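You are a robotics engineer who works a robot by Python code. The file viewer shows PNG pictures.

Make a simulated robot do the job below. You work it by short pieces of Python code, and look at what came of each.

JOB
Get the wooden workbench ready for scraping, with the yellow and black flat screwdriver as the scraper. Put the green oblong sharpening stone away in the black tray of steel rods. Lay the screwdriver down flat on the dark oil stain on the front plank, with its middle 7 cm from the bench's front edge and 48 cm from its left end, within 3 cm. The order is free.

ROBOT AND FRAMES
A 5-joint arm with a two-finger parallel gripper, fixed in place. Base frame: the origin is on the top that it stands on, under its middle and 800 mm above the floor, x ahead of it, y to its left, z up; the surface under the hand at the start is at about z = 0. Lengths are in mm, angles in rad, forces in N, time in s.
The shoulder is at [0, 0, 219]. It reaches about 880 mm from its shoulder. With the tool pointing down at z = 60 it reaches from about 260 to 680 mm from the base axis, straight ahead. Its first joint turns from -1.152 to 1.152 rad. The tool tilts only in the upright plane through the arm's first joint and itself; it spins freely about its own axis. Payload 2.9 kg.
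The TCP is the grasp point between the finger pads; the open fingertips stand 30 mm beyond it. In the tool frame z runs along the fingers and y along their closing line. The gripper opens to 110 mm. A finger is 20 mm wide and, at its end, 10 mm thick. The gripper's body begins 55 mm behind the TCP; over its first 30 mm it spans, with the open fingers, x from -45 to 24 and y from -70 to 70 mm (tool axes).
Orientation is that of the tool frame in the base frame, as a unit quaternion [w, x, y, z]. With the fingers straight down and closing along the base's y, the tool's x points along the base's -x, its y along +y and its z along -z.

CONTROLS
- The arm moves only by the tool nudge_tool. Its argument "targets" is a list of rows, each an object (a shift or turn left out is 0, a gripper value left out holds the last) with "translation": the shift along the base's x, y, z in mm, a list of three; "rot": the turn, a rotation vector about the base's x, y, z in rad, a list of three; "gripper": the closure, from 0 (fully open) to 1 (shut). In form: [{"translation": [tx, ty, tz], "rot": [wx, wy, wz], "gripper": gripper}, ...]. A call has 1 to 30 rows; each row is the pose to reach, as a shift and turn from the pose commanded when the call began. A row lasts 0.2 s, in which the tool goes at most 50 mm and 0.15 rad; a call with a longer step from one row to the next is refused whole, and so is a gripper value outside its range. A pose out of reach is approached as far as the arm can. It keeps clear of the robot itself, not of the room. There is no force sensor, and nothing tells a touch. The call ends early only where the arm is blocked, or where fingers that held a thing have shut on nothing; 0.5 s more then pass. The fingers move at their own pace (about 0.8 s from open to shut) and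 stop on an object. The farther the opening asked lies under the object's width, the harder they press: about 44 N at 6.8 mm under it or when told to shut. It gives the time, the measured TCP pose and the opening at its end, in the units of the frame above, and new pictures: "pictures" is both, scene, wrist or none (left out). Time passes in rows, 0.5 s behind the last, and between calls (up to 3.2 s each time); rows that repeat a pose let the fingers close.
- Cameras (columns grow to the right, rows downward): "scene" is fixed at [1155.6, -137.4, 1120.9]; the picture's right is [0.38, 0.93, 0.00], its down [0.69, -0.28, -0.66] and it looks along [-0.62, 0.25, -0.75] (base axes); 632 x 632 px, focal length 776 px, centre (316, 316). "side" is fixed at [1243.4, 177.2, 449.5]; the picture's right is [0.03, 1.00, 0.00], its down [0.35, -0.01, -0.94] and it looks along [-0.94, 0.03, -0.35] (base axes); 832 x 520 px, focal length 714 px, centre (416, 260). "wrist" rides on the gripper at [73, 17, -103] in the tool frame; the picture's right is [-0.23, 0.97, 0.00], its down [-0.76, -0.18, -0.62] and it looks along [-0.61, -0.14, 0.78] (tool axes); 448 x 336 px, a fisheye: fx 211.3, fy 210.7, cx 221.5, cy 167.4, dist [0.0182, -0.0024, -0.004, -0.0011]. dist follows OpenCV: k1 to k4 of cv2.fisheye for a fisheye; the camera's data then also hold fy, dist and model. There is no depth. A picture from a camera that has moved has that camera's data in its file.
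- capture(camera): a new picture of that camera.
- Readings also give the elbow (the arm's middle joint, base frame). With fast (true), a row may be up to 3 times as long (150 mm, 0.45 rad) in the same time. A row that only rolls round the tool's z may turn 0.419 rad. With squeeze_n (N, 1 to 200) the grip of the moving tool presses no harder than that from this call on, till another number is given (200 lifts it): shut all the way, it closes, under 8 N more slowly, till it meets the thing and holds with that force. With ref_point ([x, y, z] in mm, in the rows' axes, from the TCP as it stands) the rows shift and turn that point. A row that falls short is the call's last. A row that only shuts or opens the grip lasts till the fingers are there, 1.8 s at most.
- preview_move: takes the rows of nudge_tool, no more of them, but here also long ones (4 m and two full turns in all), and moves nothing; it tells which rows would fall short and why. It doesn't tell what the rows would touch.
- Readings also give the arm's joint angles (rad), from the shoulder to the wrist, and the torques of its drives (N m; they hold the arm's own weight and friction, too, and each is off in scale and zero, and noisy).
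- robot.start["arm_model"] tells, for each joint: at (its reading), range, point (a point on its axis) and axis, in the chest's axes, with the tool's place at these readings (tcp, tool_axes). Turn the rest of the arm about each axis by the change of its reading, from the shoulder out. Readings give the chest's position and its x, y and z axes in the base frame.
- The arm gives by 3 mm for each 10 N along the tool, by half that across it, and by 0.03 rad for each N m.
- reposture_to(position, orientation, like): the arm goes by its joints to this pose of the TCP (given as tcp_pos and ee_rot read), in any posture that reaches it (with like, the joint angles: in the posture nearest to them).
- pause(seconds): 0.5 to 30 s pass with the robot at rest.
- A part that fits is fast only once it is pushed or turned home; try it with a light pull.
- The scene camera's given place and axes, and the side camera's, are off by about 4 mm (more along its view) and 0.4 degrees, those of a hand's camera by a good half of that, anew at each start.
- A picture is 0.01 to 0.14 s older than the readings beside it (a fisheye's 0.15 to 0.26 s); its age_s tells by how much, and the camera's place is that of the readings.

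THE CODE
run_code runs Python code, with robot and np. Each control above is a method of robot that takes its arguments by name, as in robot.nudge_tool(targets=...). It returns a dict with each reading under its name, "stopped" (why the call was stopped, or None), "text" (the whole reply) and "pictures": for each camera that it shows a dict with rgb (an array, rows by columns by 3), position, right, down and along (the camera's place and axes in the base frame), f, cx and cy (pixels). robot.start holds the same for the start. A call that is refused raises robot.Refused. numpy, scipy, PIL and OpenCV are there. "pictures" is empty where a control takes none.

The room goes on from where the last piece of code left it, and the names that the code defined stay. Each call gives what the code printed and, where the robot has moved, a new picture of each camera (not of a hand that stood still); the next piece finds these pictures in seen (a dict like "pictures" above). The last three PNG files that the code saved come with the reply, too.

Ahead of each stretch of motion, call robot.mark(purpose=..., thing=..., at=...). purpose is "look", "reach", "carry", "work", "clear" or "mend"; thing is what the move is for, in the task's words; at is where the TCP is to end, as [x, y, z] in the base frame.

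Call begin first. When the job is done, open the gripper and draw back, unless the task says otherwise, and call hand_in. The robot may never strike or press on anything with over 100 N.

Request:
begin()

```text
The code runs in /workdir/runs/start0.
time_s: 0.0
tcp_pos: [313.4, 394.6, 316.9]
ee_rot: [-0.001, 0.0, 1.0, 0.0]
opening: 110.0
joint angles: [-0.901, 0.412, 0.0, 1.244, 0.0, 1.485, 0.901]
joint torques: [0.02, -12.11, -0.51, -5.97, -0.2, -0.16, -0.05]
elbow: [101.9, 128.1, 519.9]
chest position: [0.3, 0.2, 219.1]
chest axes: [[1.0, 0.0, 0.0], [0.0, 1.0, 0.0], [0.0, 0.0, 1.0]]
at 0 s; pictures: scene, wrist, side
```

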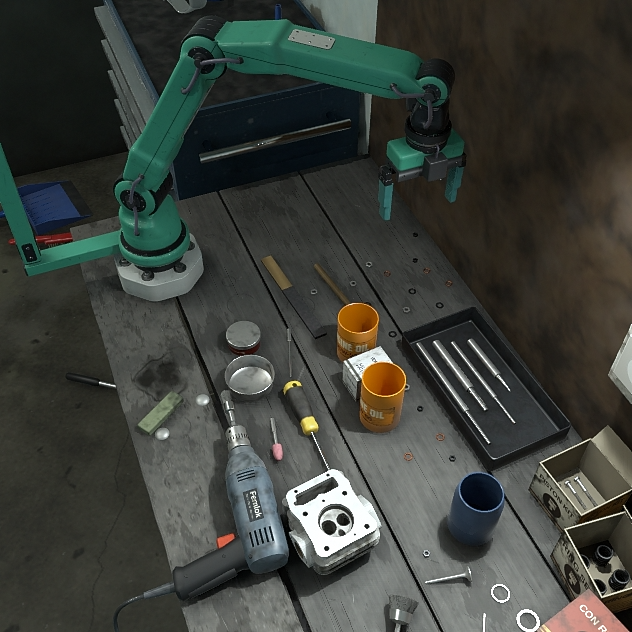

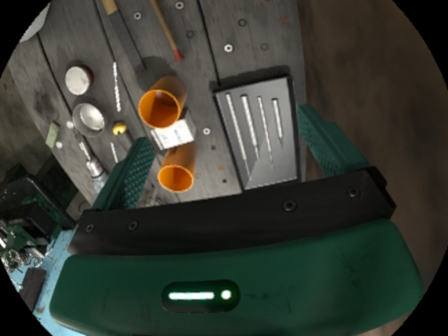

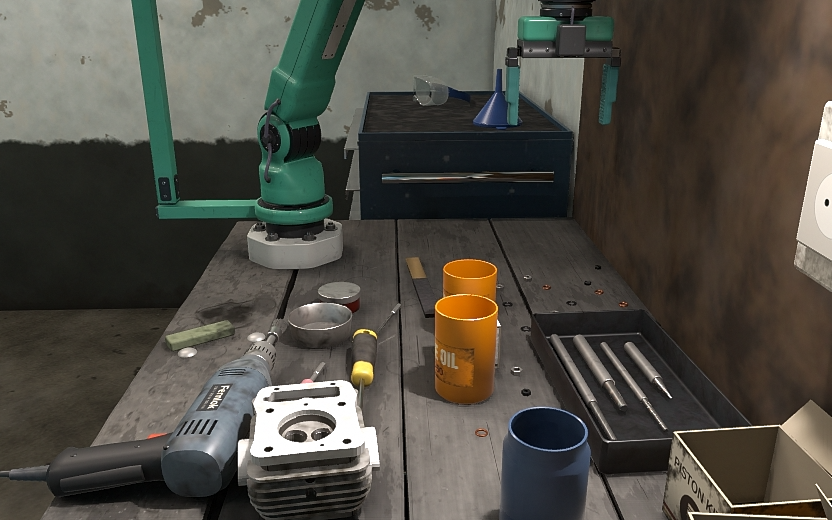

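```python
from PIL import Image
import cv2
S=robot.start
print({k:v for k,v in S.items() if k not in('pictures',)})
P=S['pictures']
for k,v in P.items():
    print(k,{a:b for a,b in v.items() if a!='rgb'})
def crop(p,x0,y0,x1,y1,s,name,grid=20):
    im=np.array(p['rgb'])[y0:y1,x0:x1]
    im=cv2.resize(im,None,fx=s,fy=s,interpolation=cv2.INTER_CUBIC)
    im=np.ascontiguousarray(im)
    if grid:
        for x in range((x0//grid+1)*grid,x1,grid):
            X=int((x-x0+.5)*s); cv2.line(im,(X,0),(X,8),(255,255,0),1); cv2.putText(im,str(x),(X-12,20),0,0.4,(255,255,0),1)
        for y in range((y0//grid+1)*grid,y1,grid):
            Y=int((y-y0+.5)*s); cv2.line(im,(0,Y),(8,Y),(255,255,0),1); cv2.putText(im,str(y),(10,Y+4),0,0.4,(255,255,0),1)
    Image.fromarray(im).save(name)
crop(P['scene'],100,310,350,490,5,'a.png')
crop(P['side'],140,270,440,440,4,'b.png')
crop(P['scene'],390,290,590,490,5,'c.png')
```

```text
{'stopped': None, 'text': 'time_s: 0.0\ntcp_pos: [313.4, 394.6, 316.9]\nee_rot: [-0.001, 0.0, 1.0, 0.0]\nopening: 110.0\njoint angles: [-0.901, 0.412, 0.0, 1.244, 0.0, 1.485, 0.901]\njoint torques: [0.02, -12.11, -0.51, -5.97, -0.2, -0.16, -0.05]\nelbow: [101.9, 128.1, 519.9]\nchest position: [0.3, 0.2, 219.1]\nchest axes: [[1.0, 0.0, 0.0], [0.0, 1.0, 0.0], [0.0, 0.0, 1.0]]', 'time_s': 0.0, 'tcp_pos': [313.4, 394.6, 316.9], 'ee_rot': [-0.001, 0.0, 1.0, 0.0], 'opening': 110.0, 'joint angles': [-0.901, 0.412, 0.0, 1.244, 0.0, 1.485, 0.901], 'joint torques': [0.02, -12.11, -0.51, -5.97, -0.2, -0.16, -0.05], 'elbow': [101.9, 128.1, 519.9], 'chest position': [0.3, 0.2, 219.1], 'chest axes': [[1.0, 0.0, 0.0], [0.0, 1.0, 0.0], [0.0, 0.0, 1.0]], 'arm_model': {'at': [-0.89989, 0.4126, 0.0, 1.24442, 0.0, 1.48458, 0.89989], 'range': [[-1.11701, 1.11701], [-1.46608, 2.05949],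 [0.0, 0.0], [0.03491, 2.56563], [0.0, 0.0], [-1.8675, 2.16421], [-3.00197, 3.00197]], 'point': [[0.0, 0.0, -119.0], [0.0, 0.0, 0.0], [25.4, 32.0, 93.5], [101.3, 127.7, 299.8], [170.3, 214.5, 319.4], [313.5, 395.0, 299.5], [313.5, 395.0, 233.5]], 'axis': [[0.0, 0.0, -1.0], [-0.7833, 0.6216, 0.0], [0.0, 0.0, 0.0], [-0.7833, 0.6216, 0.0], [0.0, 0.0, 0.0], [-0.7833, 0.6216, 0.0], [-0.0001, -0.0001, -1.0]], 'slides': [False, False, False, False, False, False, False], 'tcp': [313.4, 395.0, 98.5], 'tool_axes': [[-1.0, -0.0001, 0.0001], [-0.0001, 1.0, -0.0001], [-0.0001, -0.0001, -1.0]]}}
scene {'position': array([1155.6, -137.4, 1120.9]), 'right': array([0.3761, 0.9266, 0.    ]), 'down': array([ 0.6925, -0.2811, -0.6644]), 'along': array([-0.6156,  0.2499, -0.7474]), 'f': 776.5, 'cx': 316.0, 'cy': 316.0, 'age_s': 0.084}
wrist {'position': array([239.5, 412.3, 421.5]), 'right': array([2.279e-01, 9.737e-01, 1.000e-04]), 'down': array([ 0.7613, -0.1783,  0.6235]), 'along': array([ 0.6071, -0.142 , -0.7819]), 'f': 211.3, 'cx': 221.5, 'cy': 167.4, 'fy': 210.7, 'dist': array([ 0.0182, -0.0024, -0.004 , -0.0011]), 'model': 'fisheye', 'age_s': 0.25}
side {'position': array([1243.4,  177.2,  449.5]), 'right': array([0.0329, 0.9995, 0.    ]), 'down': array([ 0.3499, -0.0115, -0.9367]), 'along': array([-0.9362,  0.0308, -0.3501]), 'f': 714.3, 'cx': 416.0, 'cy': 260.0, 'age_s': 0.094}
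at 0 s; pictures: a.png, b.png, c.png
```

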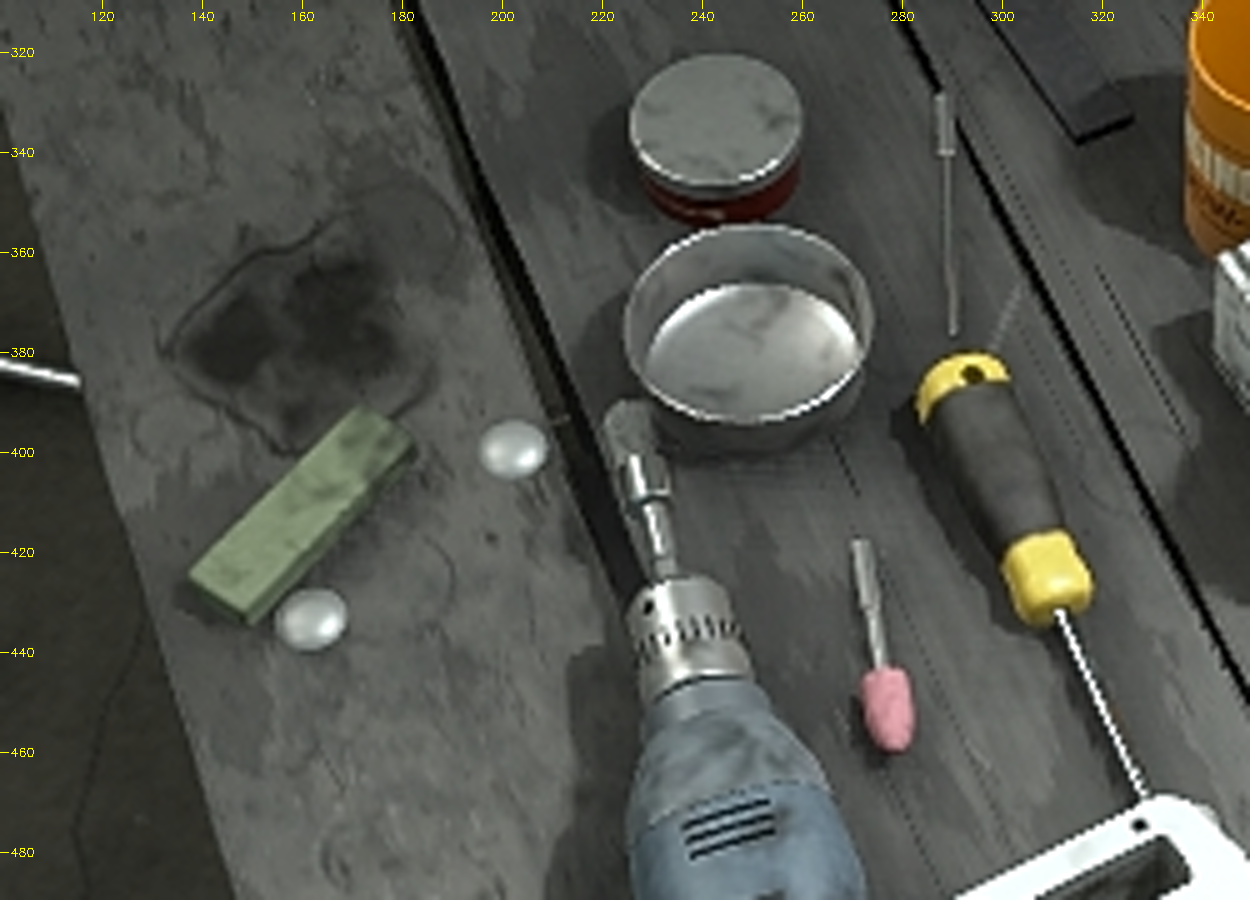

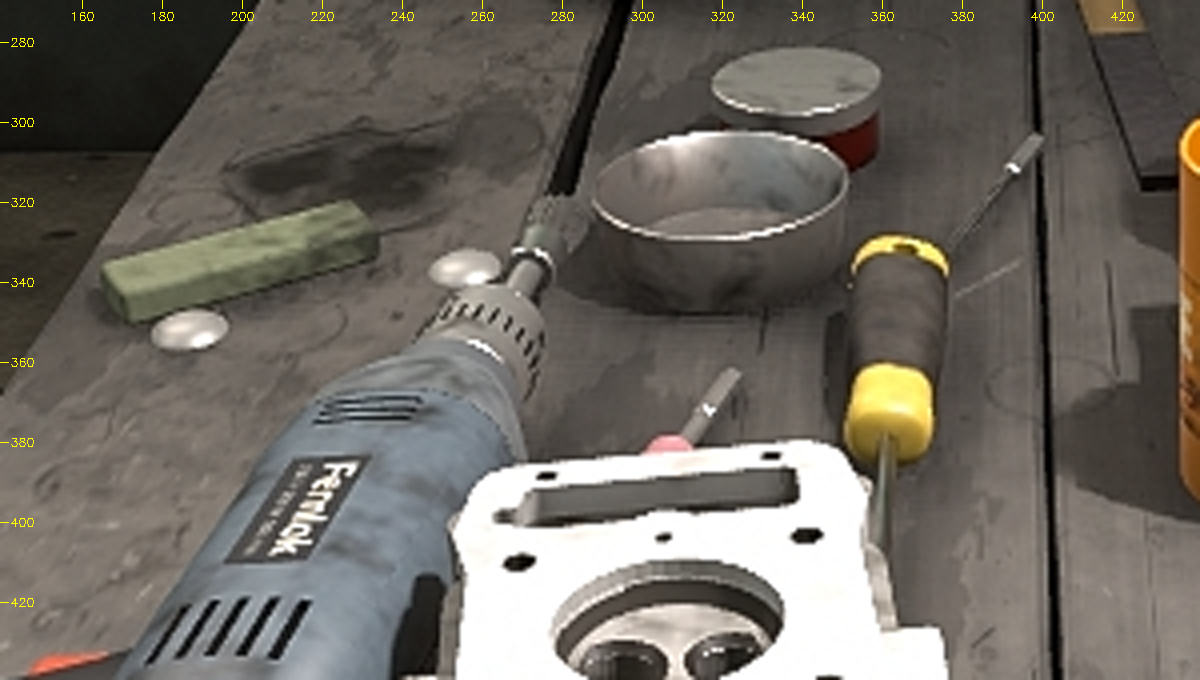

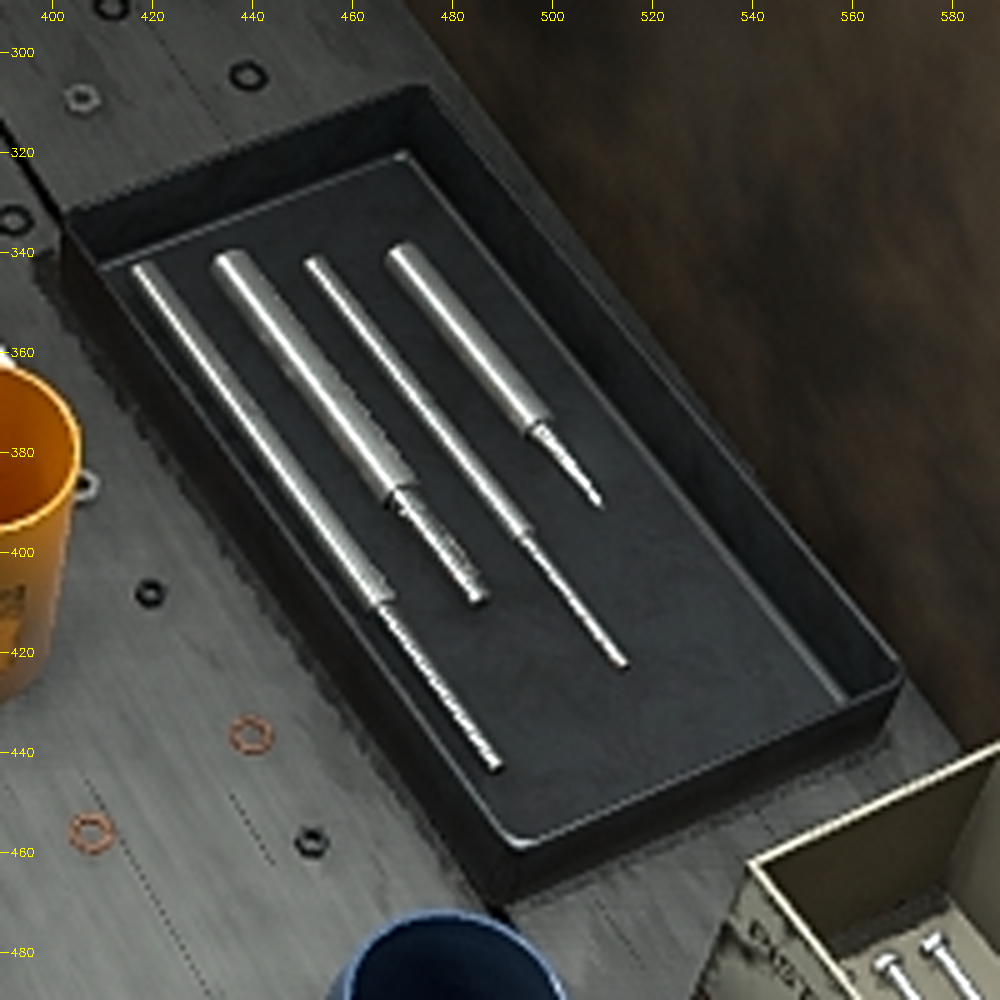

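```python
def ray(p,u,v):
    if p.get('model')=='fisheye':
        K=np.array([[p['f'],0,p['cx']],[0,p['fy'],p['cy']],[0,0,1.]])
        x,y=cv2.fisheye.undistortPoints(np.array([[[u,v]]],float),K,np.array(p['dist'],float))[0,0]
    else:
        x=(u-p['cx'])/p['f']; y=(v-p['cy'])/p['f']
    d=x*np.array(p['right'])+y*np.array(p['down'])+np.array(p['along'])
    return np.array(p['position'],float),d/np.linalg.norm(d)
def onz(p,u,v,z=0):
    o,d=ray(p,u,v); return o+d*(z-o[2])/d[2]
def proj(p,X):
    X=np.asarray(X,float)-p['position']
    x=X@p['right']; y=X@p['down']; z=X@p['along']
    if p.get('model')=='fisheye':
        r=np.hypot(x,y); th=np.arctan2(r,z); k=p['dist']
        td=th*(1+k[0]*th**2+k[1]*th**4+k[2]*th**6+k[3]*th**8)
        return np.stack([p['cx']+p['f']*td*x/r,p['cy']+p['fy']*td*y/r],-1)
    return np.stack([p['cx']+p['f']*x/z,p['cy']+p['f']*y/z],-1)
def tri(*obs):
    A=np.zeros((3,3));b=np.zeros(3);R=[ray(*o) for o in obs]
    for o,d in R:
        M=np.eye(3)-np.outer(d,d);A+=M;b+=M@o
    X=np.linalg.solve(A,b)
    return X.round(1),[round(np.linalg.norm(np.cross(X-o,d)),1) for o,d in R]
def ortho(p,x0,x1,y0,y1,z,s,name=None,grid=50):
    # picture: right=+y, down=+x
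    xs=np.arange(x0,x1,1/s);ys=np.arange(y0,y1,1/s)
    X,Y=np.meshgrid(xs,ys,indexing='ij')
    uv=proj(p,np.stack([X,Y,np.full_like(X,z)],-1)).astype(np.float32)
    im=cv2.remap(np.array(p['rgb']),uv[...,0],uv[...,1],cv2.INTER_CUBIC)
    ov=im.copy()
    for x in range(int(np.ceil(x0/grid))*grid,x1,grid):
        r=int((x-x0)*s);cv2.line(ov,(0,r),(im.shape[1],r),(0,255,255),1)
    for y in range(int(np.ceil(y0/grid))*grid,y1,grid):
        c=int((y-y0)*s);cv2.line(ov,(c,0),(c,im.shape[0]),(0,255,255),1)
    im=cv2.addWeighted(im,.75,ov,.25,0)
    for x in range(int(np.ceil(x0/grid))*grid,x1,grid):
        r=int((x-x0)*s);cv2.putText(im,'x%d'%x,(0,r-2),0,.4,(255,255,0),1)
    for y in range(int(np.ceil(y0/grid))*grid,y1,grid):
        c=int((y-y0)*s);cv2.putText(im,'y%d'%y,(c+2,12),0,.4,(255,255,0),1)
    if name: Image.fromarray(im).save(name)
    return im
sc,sd,wr=P['scene'],P['side'],P['wrist']
A=lambda X,Y:(100+X/5-.5,310+Y/5-.5)
B=lambda X,Y:(140+X/4-.5,270+Y/4-.5)
C=lambda X,Y:(390+X/5-.5,290+Y/5-.5)
for n,a,b in [('stone TL',(190,572),(101,265)),('stone near-left',(248,612),(125,292)),('stone far right',(360,406),(350,200)),('stone near right',(412,440),(378,225)),
  ('bolt1',(311,619),(190,330)),('bolt2',(513,449),(465,267)),('hole',(973,374),(906,249)),('shaft root',(1058,610),(889,432)),('tin',(716,120),(796,80)),('dish',(749,322),(720,185))]:
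    print(n,tri((sc,*A(*a)),(sd,*B(*b))))
print('bench corner',onz(sc,70,228),onz(sd,237,220))
print('bench left end',onz(sc,218,191),onz(sc,367,156),onz(sd,396,219),onz(sd,574,219))
print('front edge',onz(sc,*A(0,125)),onz(sc,*A(235,895)),onz(sd,*B(247,0)),onz(sd,*B(0,395)))
ortho(sc,-300,950,-250,600,0,1,'a.png')
ortho(sc,150,700,-200,250,10,2,'b.png')
ortho(wr,150,800,-200,600,0,1.4,'c.png')
```

```text
stone TL (array([ 352.5, -139.1,    9.1]), [np.float64(1.4), np.float64(1.4)])
stone near-left (array([ 376.5, -124.4,   10.5]), [np.float64(1.8), np.float64(1.8)])
stone far right (array([306. , -65.8,   9.7]), [np.float64(2.9), np.float64(2.9)])
stone near right (array([326.4, -52.2,   9.1]), [np.float64(3.5), np.float64(3.5)])
bolt1 (array([ 376.9, -104.7,   -4.1]), [np.float64(2.2), np.float64(2.2)])
bolt2 (array([335.4, -20.1,  -2.8]), [np.float64(2.4), np.float64(2.4)])
hole (array([386.3, 136.1,  26.5]), [np.float64(3.2), np.float64(3.2)])
shaft root (array([476.7, 132.5,   8.6]), [np.float64(4.2), np.float64(4.2)])
tin (array([242.2,  89.7,  27.3]), [np.float64(3.3), np.float64(3.3)])
dish (array([336.1,  70.2,  27.7]), [np.float64(2.8), np.float64(2.8)])
bench corner [-200.66415239 -157.07243891    0.        ] [-212.47564717 -153.56911376    0.        ]
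bench left end [-199.99775826  174.49634763    0.        ] [-191.300151    539.51124236    0.        ] [-2.08552683e+02  1.82470576e+02 -5.68434189e-14] [-1.96116625e+02  5.60277261e+02  5.68434189e-14]
front edge [ 121.73906071 -159.64579317    0.        ] [ 474.46808778 -155.94997178    0.        ] [  76.20366664 -157.35639837    0.        ] [ 424.9713707  -149.69448763    0.        ]
at 0 s; pictures: a.png, b.png, c.png
```

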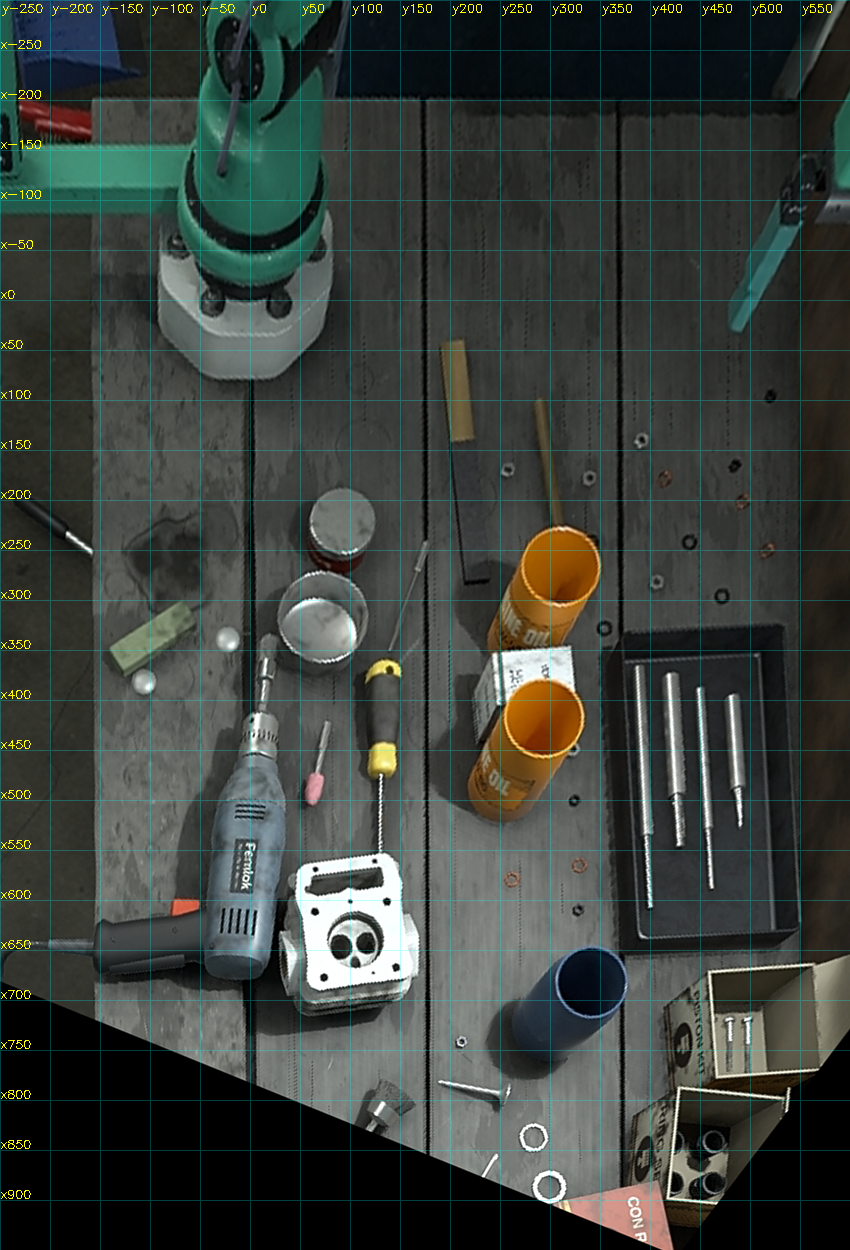

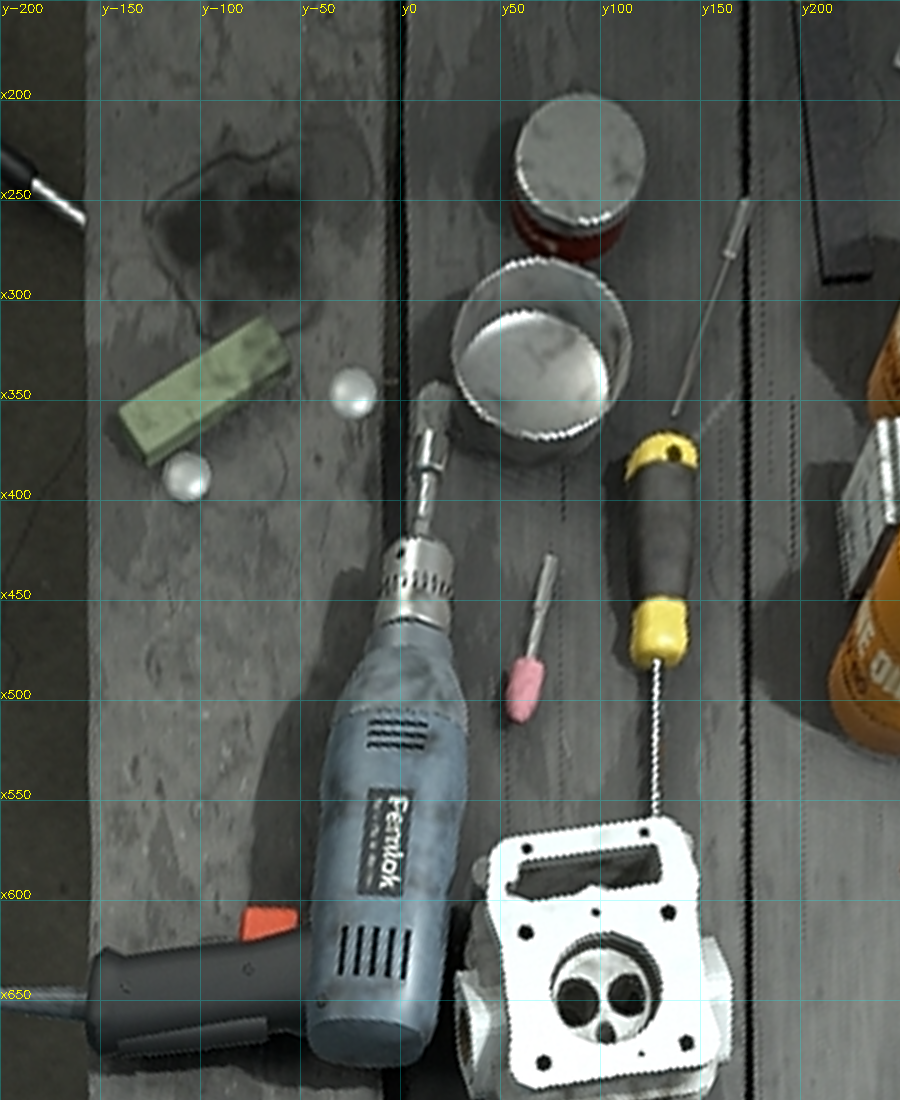

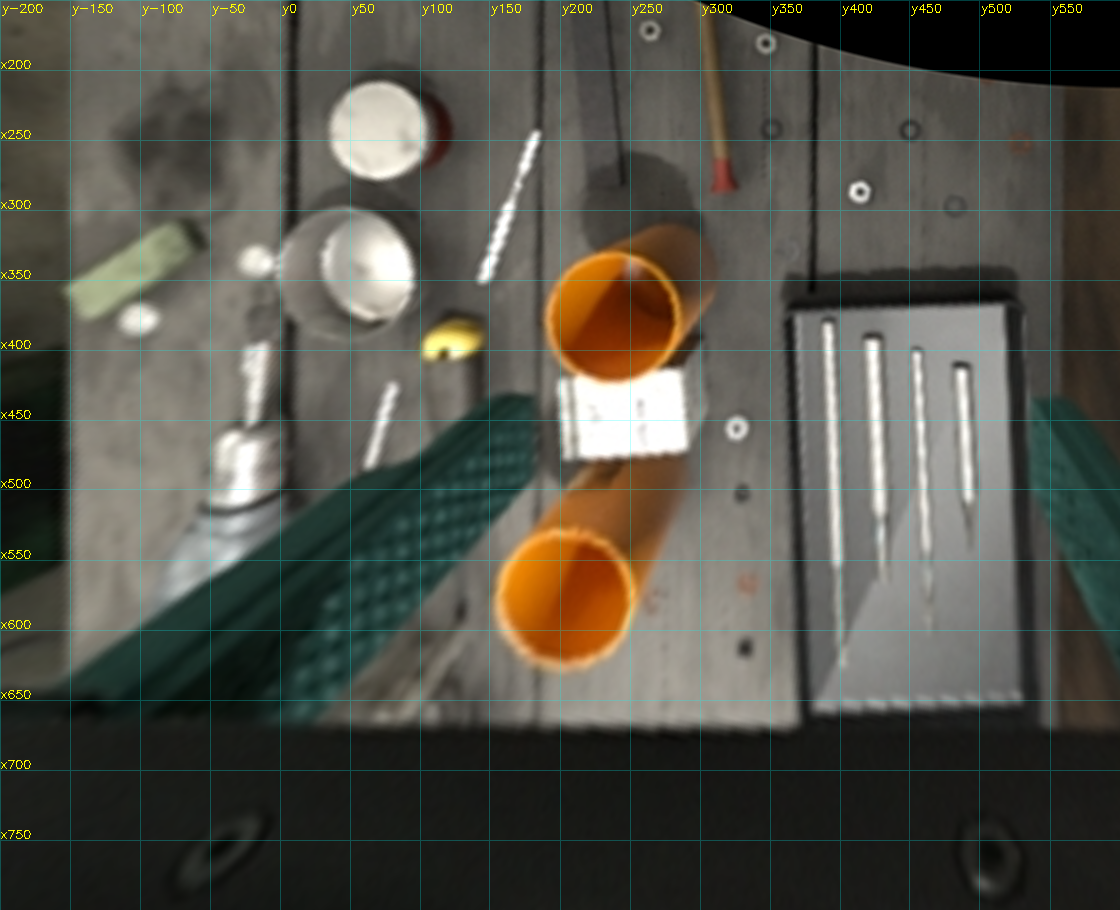

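```python
def gam(p,g=0.6):
    q=dict(p); q['rgb']=(255*(np.array(p['rgb'])/255.)**g).astype(np.uint8); return q
crop(gam(sd),460,250,780,490,4,'a.png')
crop(gam(wr,.8),180,0,330,200,6,'b.png',10)
crop(gam(sc),300,140,500,350,5,'c.png')
```

```text
at 0 s; pictures: a.png, b.png, c.png
```

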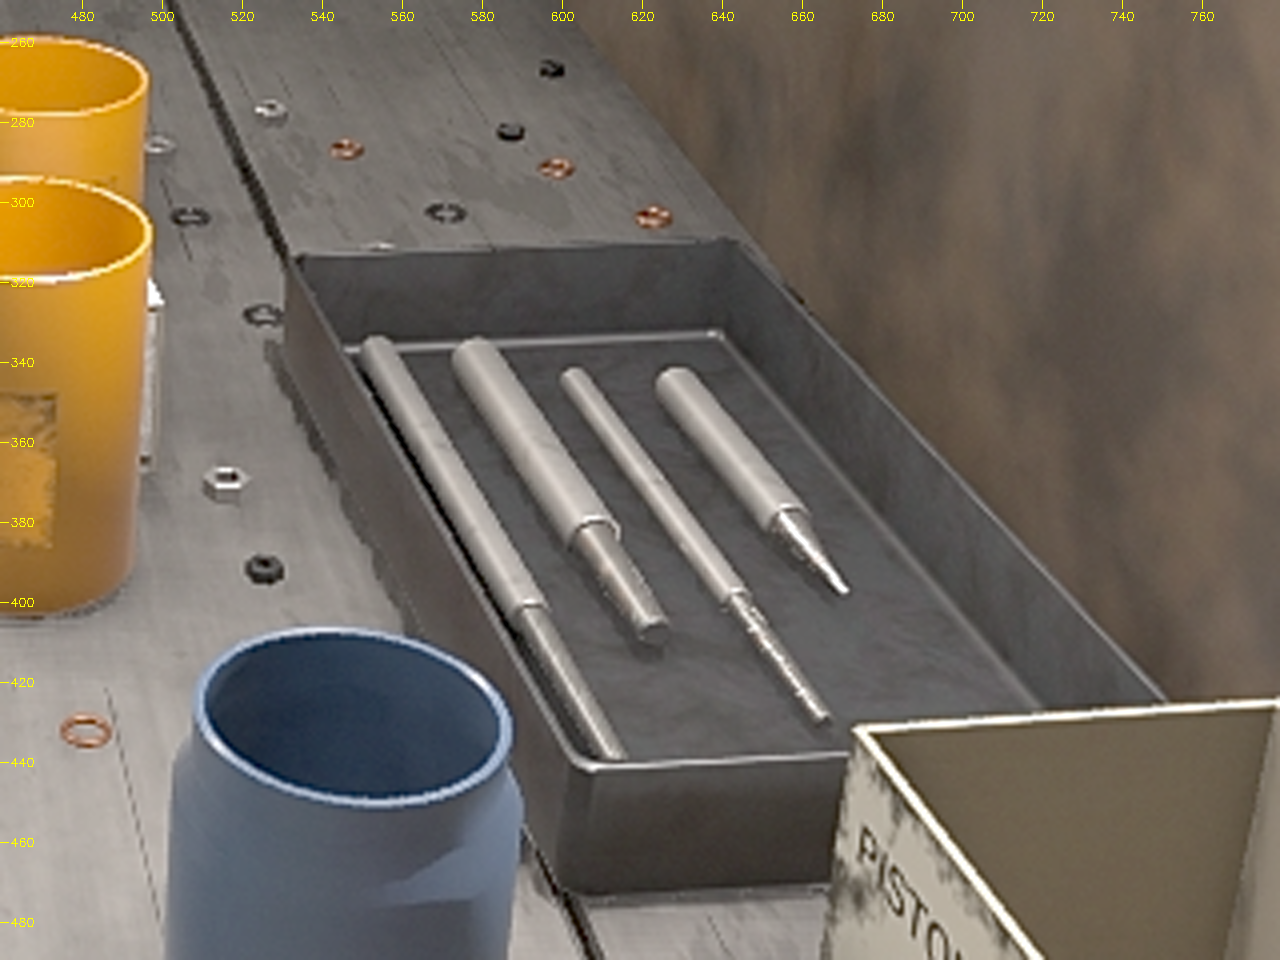

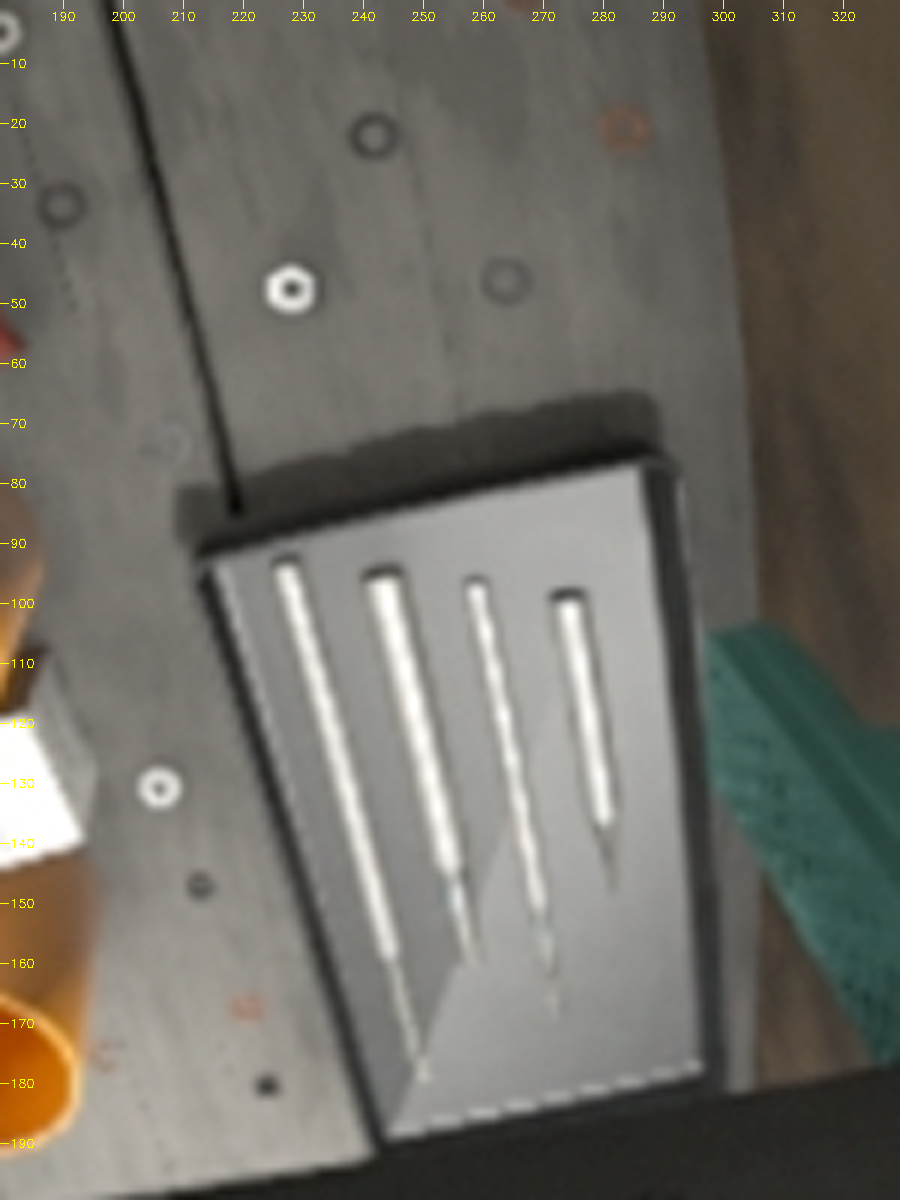

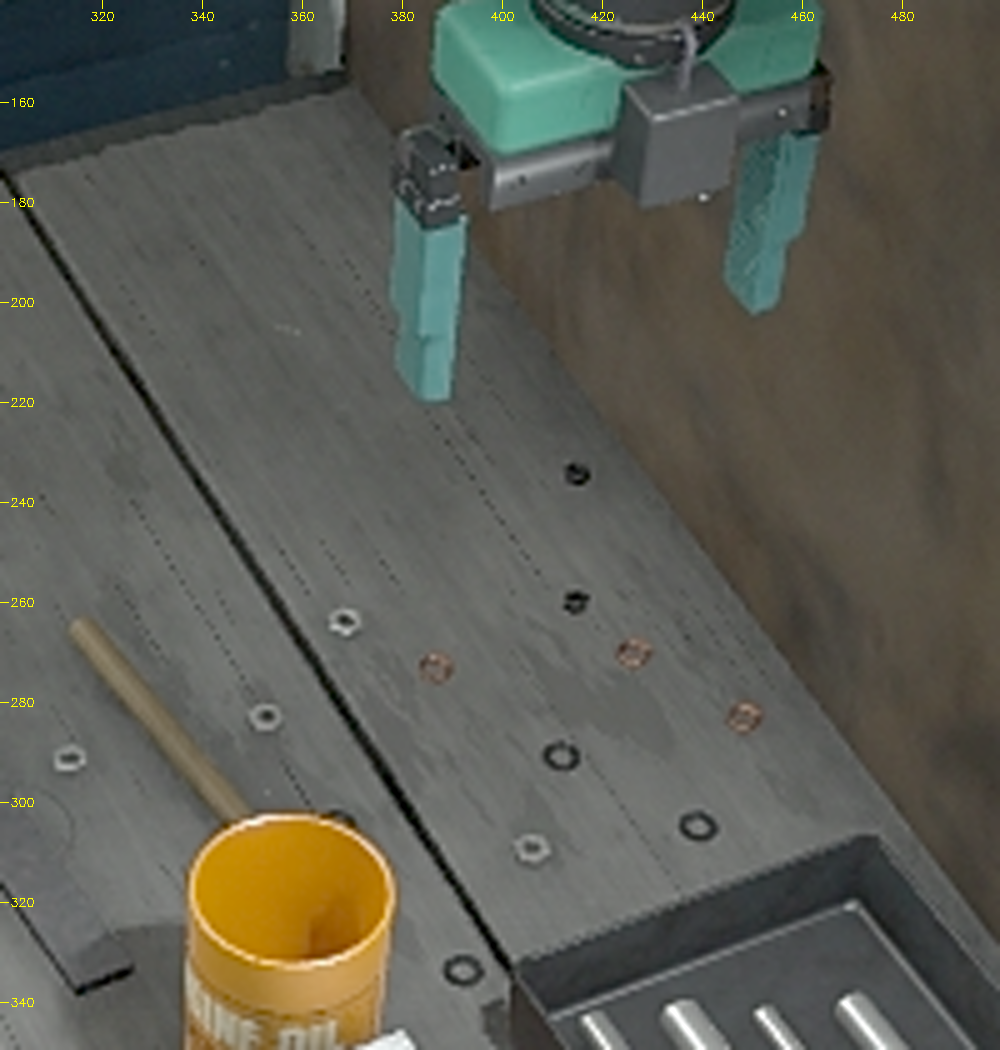

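```python
crop(gam(sd),490,0,640,140,7,'a.png',10)
crop(gam(wr,.8),30,50,160,190,7,'b.png',10)
crop(gam(sc),100,220,230,320,8,'c.png',10)
T=np.array(S['tcp_pos'])
for d in [(10,-65,-30),(10,-55,-30),(10,55,-30),(10,65,-30)]:
    print(d,proj(sc,T+d).round(1),proj(sd,T+d).round(1))
for d in [(-10,-65,-30),(-10,-55,-30),(-10,55,-30),(-10,65,-30)]:
    print(d,proj(wr,T+d).round(1))
```

```text
(10, -65, -30) [390.2 220.8] [510.5 127.4]
(10, -55, -30) [395.8 219.3] [518.2 127.3]
(10, 55, -30) [455.8 202.6] [602.5 126.8]
(10, 65, -30) [461.2 201.2] [610.2 126.8]
(-10, -65, -30) [137.  141.2]
(-10, -55, -30) [147.9 138.3]
(-10, 55, -30) [294.1 107.8]
(-10, 65, -30) [307.3 105.7]
at 0 s; pictures: a.png, b.png, c.png
```

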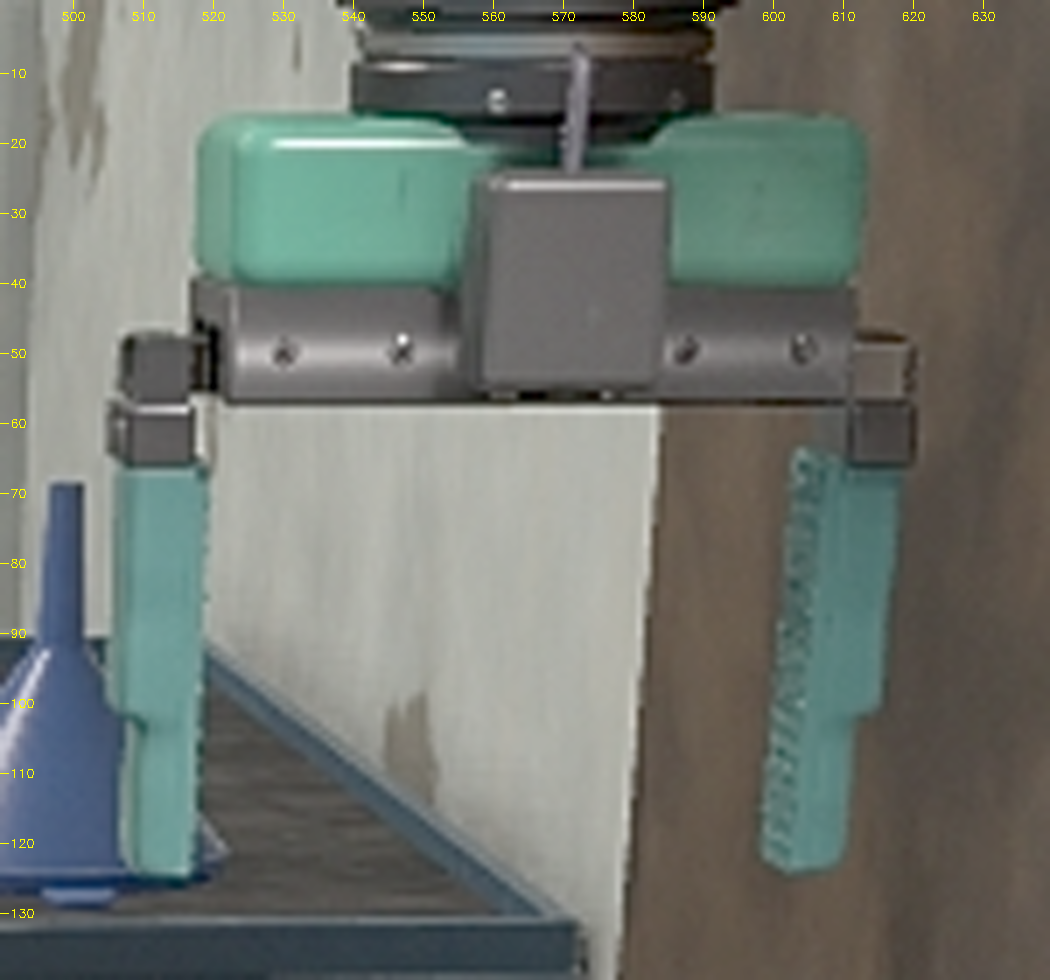

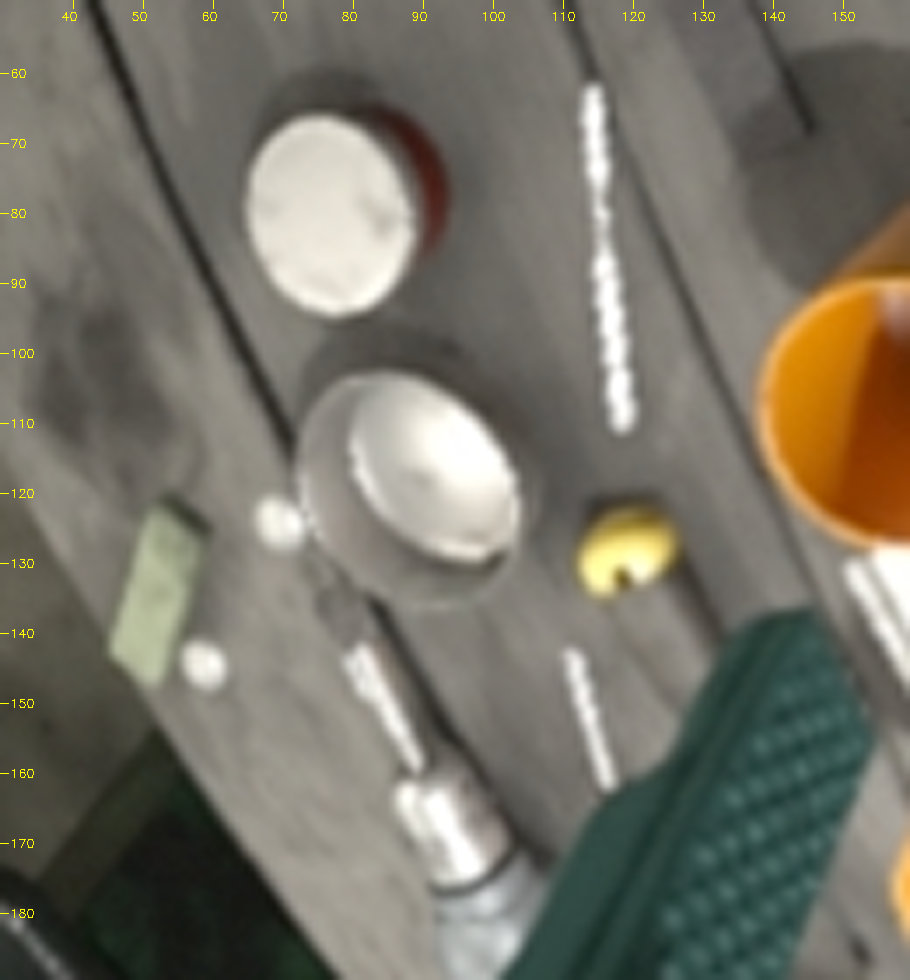

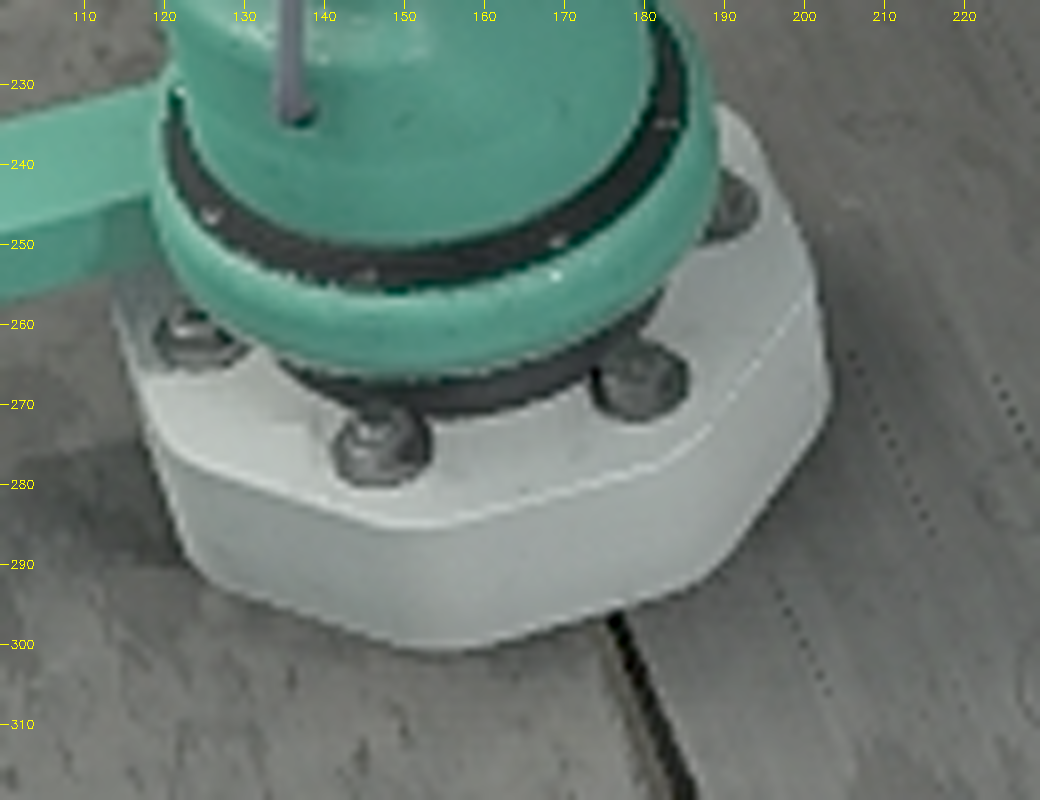

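```python
from scipy.spatial.transform import Rotation as Rot
from scipy.optimize import least_squares
mk=lambda x0,y0,s:(lambda X,Y:(x0+X/s-.5,y0+Y/s-.5))
D=mk(460,250,4);E=mk(180,0,6);F=mk(300,140,5);G=mk(490,0,7);H=mk(30,50,7)
cams={'sc':sc,'sd':sd,'w0':wr}
pts={ # name: (obs, zprior, sigma)
 'cu1':({'sc':F(744,717),'sd':D(653,216),'w0':E(625,129)},1,.7),
 'bw1':({'sc':F(561,756),'sd':D(446,212),'w0':E(374,136)},1,.7),
 'bw2':({'sc':F(698,826),'w0':E(506,280)},1,.7),
 'bw3':({'sd':D(190,216),'w0':E(61,205)},1,.7),
 'bw4':({'sc':F(463,970),'sd':D(264,314)},1,.7),
 'n1':({'sc':F(532,847),'w0':E(291,289)},5,1.5),
 'n2':({'sd':D(226,477),'w0':E(159,788)},5,1.5),
 'n3':({'sc':C(150,593),'sd':D(265,568),'w0':E(200,886)},3,1.5),
 'n4':({'sc':C(311,842),'w0':E(266,1086)},3,1.5),
 'cu2':({'sc':C(91,832),'sd':D(86,731),'w0':E(105,1056)},1,.7),
 'cu3':({'sc':C(250,735),'w0':E(247,1007)},1,.7),
 'cu4':({'sc':F(634,653),'sd':D(555,168)},1,.7),
 'cu5':({'sc':F(436,668),'sd':D(346,149)},1,.7),
 'n5':({'sc':F(577,473),'sd':D(552,69)},3,1.5),
 'n6':({'sc':F(576,602),'sd':D(511,131)},3,1.5),
 'n7':({'sc':F(345,622),'sd':D(270,111)},3,1.5),
 'bolt1':({'sc':A(311,619),'sd':B(190,330),'w0':H(204,665)},2,1.5),
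 'bolt2':({'sc':A(513,449),'sd':B(465,267),'w0':H(280,523)},2,1.5),
 'tin':({'sc':A(716,120),'sd':B(796,80),'w0':H(330,214)},30,30),
 'dish':({'sc':A(749,322),'sd':B(720,185),'w0':H(410,490)},30,30),
 'hole':({'sc':A(973,374),'sd':B(906,249),'w0':H(623,578)},30,30),
 's1':({'sc':A(190,572),'sd':B(101,265),'w0':H(108,652)},14,30),
 's2':({'sc':A(248,612),'sd':B(125,292),'w0':H(155,690)},14,30),
 's3':({'sc':A(360,406),'sd':B(350,200),'w0':H(155,503)},14,30),
 's4':({'sc':A(412,440),'sd':B(378,225),'w0':H(201,542)},14,30),
}
known=[('sd',G(163,878),T+[7,-60,-30]),('sd',G(812,872),T+[7,60,-30]),('sc',F(436,402),T+[7,-60,-30]),('sc',F(764,311),T+[7,60,-30]),
       ('w0',H(775,612),T+[-9,-60,-29]),('w0',E(745,628),T+[-9,60,-29])]
def adj(p,d):
    M=np.array([p['right'],p['down'],p['along']]).T
    M2=M@Rot.from_rotvec(d[3:]).as_matrix()
    q=dict(p);q['position']=p['position']+M@d[:3];q['right'],q['down'],q['along']=M2.T
    return q
def solve():
    global cal,CC,PX
    names=list(pts)
    X0=np.array([tri(*[(cams[c],*uv) for c,uv in pts[n][0].items()])[0] for n in names])
    def cc(x): return {k:adj(v,x[0:6] if k=='sc' else x[6:12] if k=='sd' else x[12:18]) for k,v in cams.items()}
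    sig=np.array([4,4,6,.007,.007,.007]*2+[2.5,2.5,3,.004,.004,.004])
    def res(x):
        c=cc(x);r=[x[:18]/sig]
        for n,X in zip(names,x[18:].reshape(-1,3)):
            o,z,s=pts[n]
            for k,uv in o.items(): r.append((proj(c[k],X)-uv)/.5)
            r.append([(X[2]-z)/s])
        for k,uv,X in known: r.append((proj(c[k],X)-uv)/(1.5 if k[0]=='w' else .8))
        return np.concatenate(r)
    s=least_squares(res,np.r_[np.zeros(18),X0.ravel()],x_scale=np.r_[sig,np.ones(X0.size)],loss='soft_l1')
    cal=s.x[:18];CC=cc(s.x);PX=dict(zip(names,s.x[18:].reshape(-1,3)))
    print('rms',np.sqrt(np.mean(s.fun**2)),cal.round(4))
np.set_printoptions(suppress=True,linewidth=150)
solve()
for n in PX: print(n,PX[n].round(1))
c1,c2,c3=CC['sc'],CC['sd'],CC['w0']
print('corner',onz(c1,70,228),onz(c2,237,220)); print('left',onz(c1,218,191),onz(c2,396,219))
print('front',onz(c1,*A(0,125)),onz(c1,*A(235,895)),onz(c2,*B(247,0)),onz(c2,*B(0,395)))
print('back',onz(c1,*F(700,530)),onz(c1,*C(950,745)),onz(c2,*D(640,100)),onz(c3,*E(740,350)),onz(c3,*E(755,1050)))
for n,o in [('rim near-left',[(c1,*C(515,845)),(c2,*D(588,768))]),('rim far-left',[(c1,*C(63,218)),(c2,*D(292,256)),(c3,*E(198,560))]),('rim far-right',[(c1,*C(425,85)),(c2,*D(738,238)),(c3,*E(675,460))]),
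 ('floor far-right',[(c1,*C(403,155)),(c2,*D(718,334))]),('rod4 tip',[(c1,*C(600,503)),(c2,*D(845,592))]),('rod3 tip',[(c1,*C(624,664)),(c2,*D(824,717))]),('rod2 tip',[(c1,*C(480,599)),(c2,*D(653,630))]),
 ('rod4 step',[(c1,*C(537,428)),(c2,*D(787,520))]),('rod3 step',[(c1,*C(524,536)),(c2,*D(735,600))]),('box corner',[(c1,*C(752,862)),(c2,*D(858,730))]),
 ('cup1',[(c1,358,318),(c2,470,268.5),(c3,159,108)]),('cup2',[(c1,383.5,379),(c2,466,306),(c3,176,178)]),('blue',[(c1,481,492),(c2,*D(355,716))])]:
    print(n,tri(*o))
print('rod1 tip',onz(c1,*C(497,767),7),'rim near-right',onz(c1,*C(903,675),38),'floor near-right',onz(c3,*E(703,1068),3),'floor near-left',onz(c3,*E(388,1138),3))
```

```text
rms 0.3858014312304727 [ 0.8019 -1.0256 -1.6689  0.      0.0059  0.002  -2.2568 -0.9807  4.5691 -0.0023  0.0033  0.0048 -0.3053  2.68    2.2918  0.0008  0.0051 -0.0064]
cu1 [253.9 526.8   1.1]
bw1 [245.5 448.8   0.9]
bw2 [299.1 481.1   0.9]
bw3 [245.3 350.2   1. ]
bw4 [331.1 363.2   1.1]
n1 [288.8 413.3   5.7]
n2 [455.6 328.2   6.2]
n3 [504.1 331.7   2.7]
n4 [613.7 334.3   2.6]
cu2 [582.1 268.9   0.8]
cu3 [568.5 336.1   1.1]
cu4 [204.9 502.6   1. ]
cu5 [182.1 423.8   1. ]
n5 [100.9 530.1   2.6]
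n6 [171.  493.6   2.9]
n7 [145.9 399.5   3.3]
bolt1 [383.9 -98.4   1.8]
bolt2 [342.1 -14.6   2.1]
tin [248.   94.9  30.1]
dish [342.1  75.1  31.3]
hole [394.5 139.9  31.9]
s1 [ 358.7 -132.8   14.3]
s2 [ 382.2 -118.2   15.4]
s3 [311.5 -59.7  13.8]
s4 [333.1 -46.1  14.2]
corner [-199.23356277 -145.87946302    0.        ] [-208.63094403 -148.28428539    0.        ]
left [-197.90561856  186.04954493    0.        ] [-199.54692867  185.60867102   -0.        ]
front [ 122.91354764 -150.21408141    0.        ] [ 475.62380371 -148.44240191    0.        ] [  76.52775856 -153.88491793    0.        ] [ 422.29018124 -148.44303662    0.        ]
back [149.54005334 563.35692721   0.        ] [661.65433105 555.08503368   0.        ] [132.58592257 559.00160468  -0.        ] [332.57168781 557.31273497   0.        ] [645.59763976 557.88927526   0.        ]
rim near-left (array([656.2, 381.1,  36.7]), [np.float64(0.6), np.float64(0.6)])
rim far-left (array([363. , 365.6,  37.4]), [np.float64(1.3), np.float64(1.2), np.float64(1.3)])
rim far-right (array([357.5, 519.8,  39.2]), [np.float64(0.5), np.float64(0.5), np.float64(0.5)])
floor far-right (array([361.1, 515.1,   4.7]), [np.float64(0.5), np.float64(0.5)])
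rod4 tip (array([533.8, 494.6,   8.3]), [np.float64(0.2), np.float64(0.2)])
rod3 tip (array([595.6, 465.7,   8.4]), [np.float64(0.1), np.float64(0.1)])
rod2 tip (array([554.8, 432.2,  10.7]), [np.float64(0.3), np.float64(0.3)])
rod4 step (array([498.4, 489.7,  11.6]), [np.float64(0.3), np.float64(0.3)])
rod3 step (array([535.7, 462.1,   7.8]), [np.float64(0.1), np.float64(0.1)])
box corner (array([710.9, 421.9,  83.8]), [np.float64(0.2), np.float64(0.2)])
cup1 (array([347.1, 280.4,  98.6]), [np.float64(0.8), np.float64(0.9), np.float64(0.6)])
cup2 (array([492.2, 260.2, 108.9]), [np.float64(1.0), np.float64(1.3), np.float64(1.5)])
blue (array([729.2, 304.4, 102.8]), [np.float64(0.5), np.float64(0.5)])
rod1 tip [614.20387198 404.63103233   7.        ] rim near-right [649.50670192 533.30935609  38.        ] floor near-right [647.9464803  531.71173202   3.        ] floor near-left [657.28136874 382.40959045   3.        ]
at 0 s; pictures: none, as the robot has not moved
```

```python
R0=Rot.from_quat([0,1,0,0])
def ori(pos,yaw,tilt=0):
    az=np.arctan2(pos[1],pos[0])
    return Rot.from_rotvec(np.radians(tilt)*np.array([np.sin(az),-np.cos(az),0]))*Rot.from_rotvec([0,0,np.radians(yaw)])*R0
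cmd=dict(pos=np.array([313.4,395.0,317.5]),yaw=0.,tilt=0.,op=110.)
def rows_of(seq):
    Rc=ori(cmd['pos'],cmd['yaw'],cmd['tilt'])
    return [dict(translation=(np.array(p)-cmd['pos']).tolist(),rot=(ori(p,y,t)*Rc.inv()).as_rotvec().tolist(),gripper=float(np.clip(1-o/110,0,1))) for p,y,t,o in seq]
def tcp_for_tip(tip,tilt):
    tip=np.array(tip,float); return tip-30*ori(tip,0,tilt).apply([0,0,1])
for t in (19,21,23):
    p=tcp_for_tip([573,497,13],t)
    print(t,p.round(1),robot.preview_move(targets=rows_of([(tcp_for_tip([568,494,70],t),2.7,t,110),(p,2.7,t,110)]))['text'])
for x in (235,240,245,250):
    print(x,robot.preview_move(targets=rows_of([([x,-85,90],6,0,110),([x,-85,34],6,0,110)]))['text'])
```

```text
19 [565.6 490.6  41.4] every row is in reach
21 [564.9 490.   41. ] every row is in reach
23 [564.1 489.3  40.6] every row is in reach
235 every row is in reach
240 every row is in reach
245 every row is in reach
250 every row is in reach
at 0 s; pictures: scene, wrist, side
```

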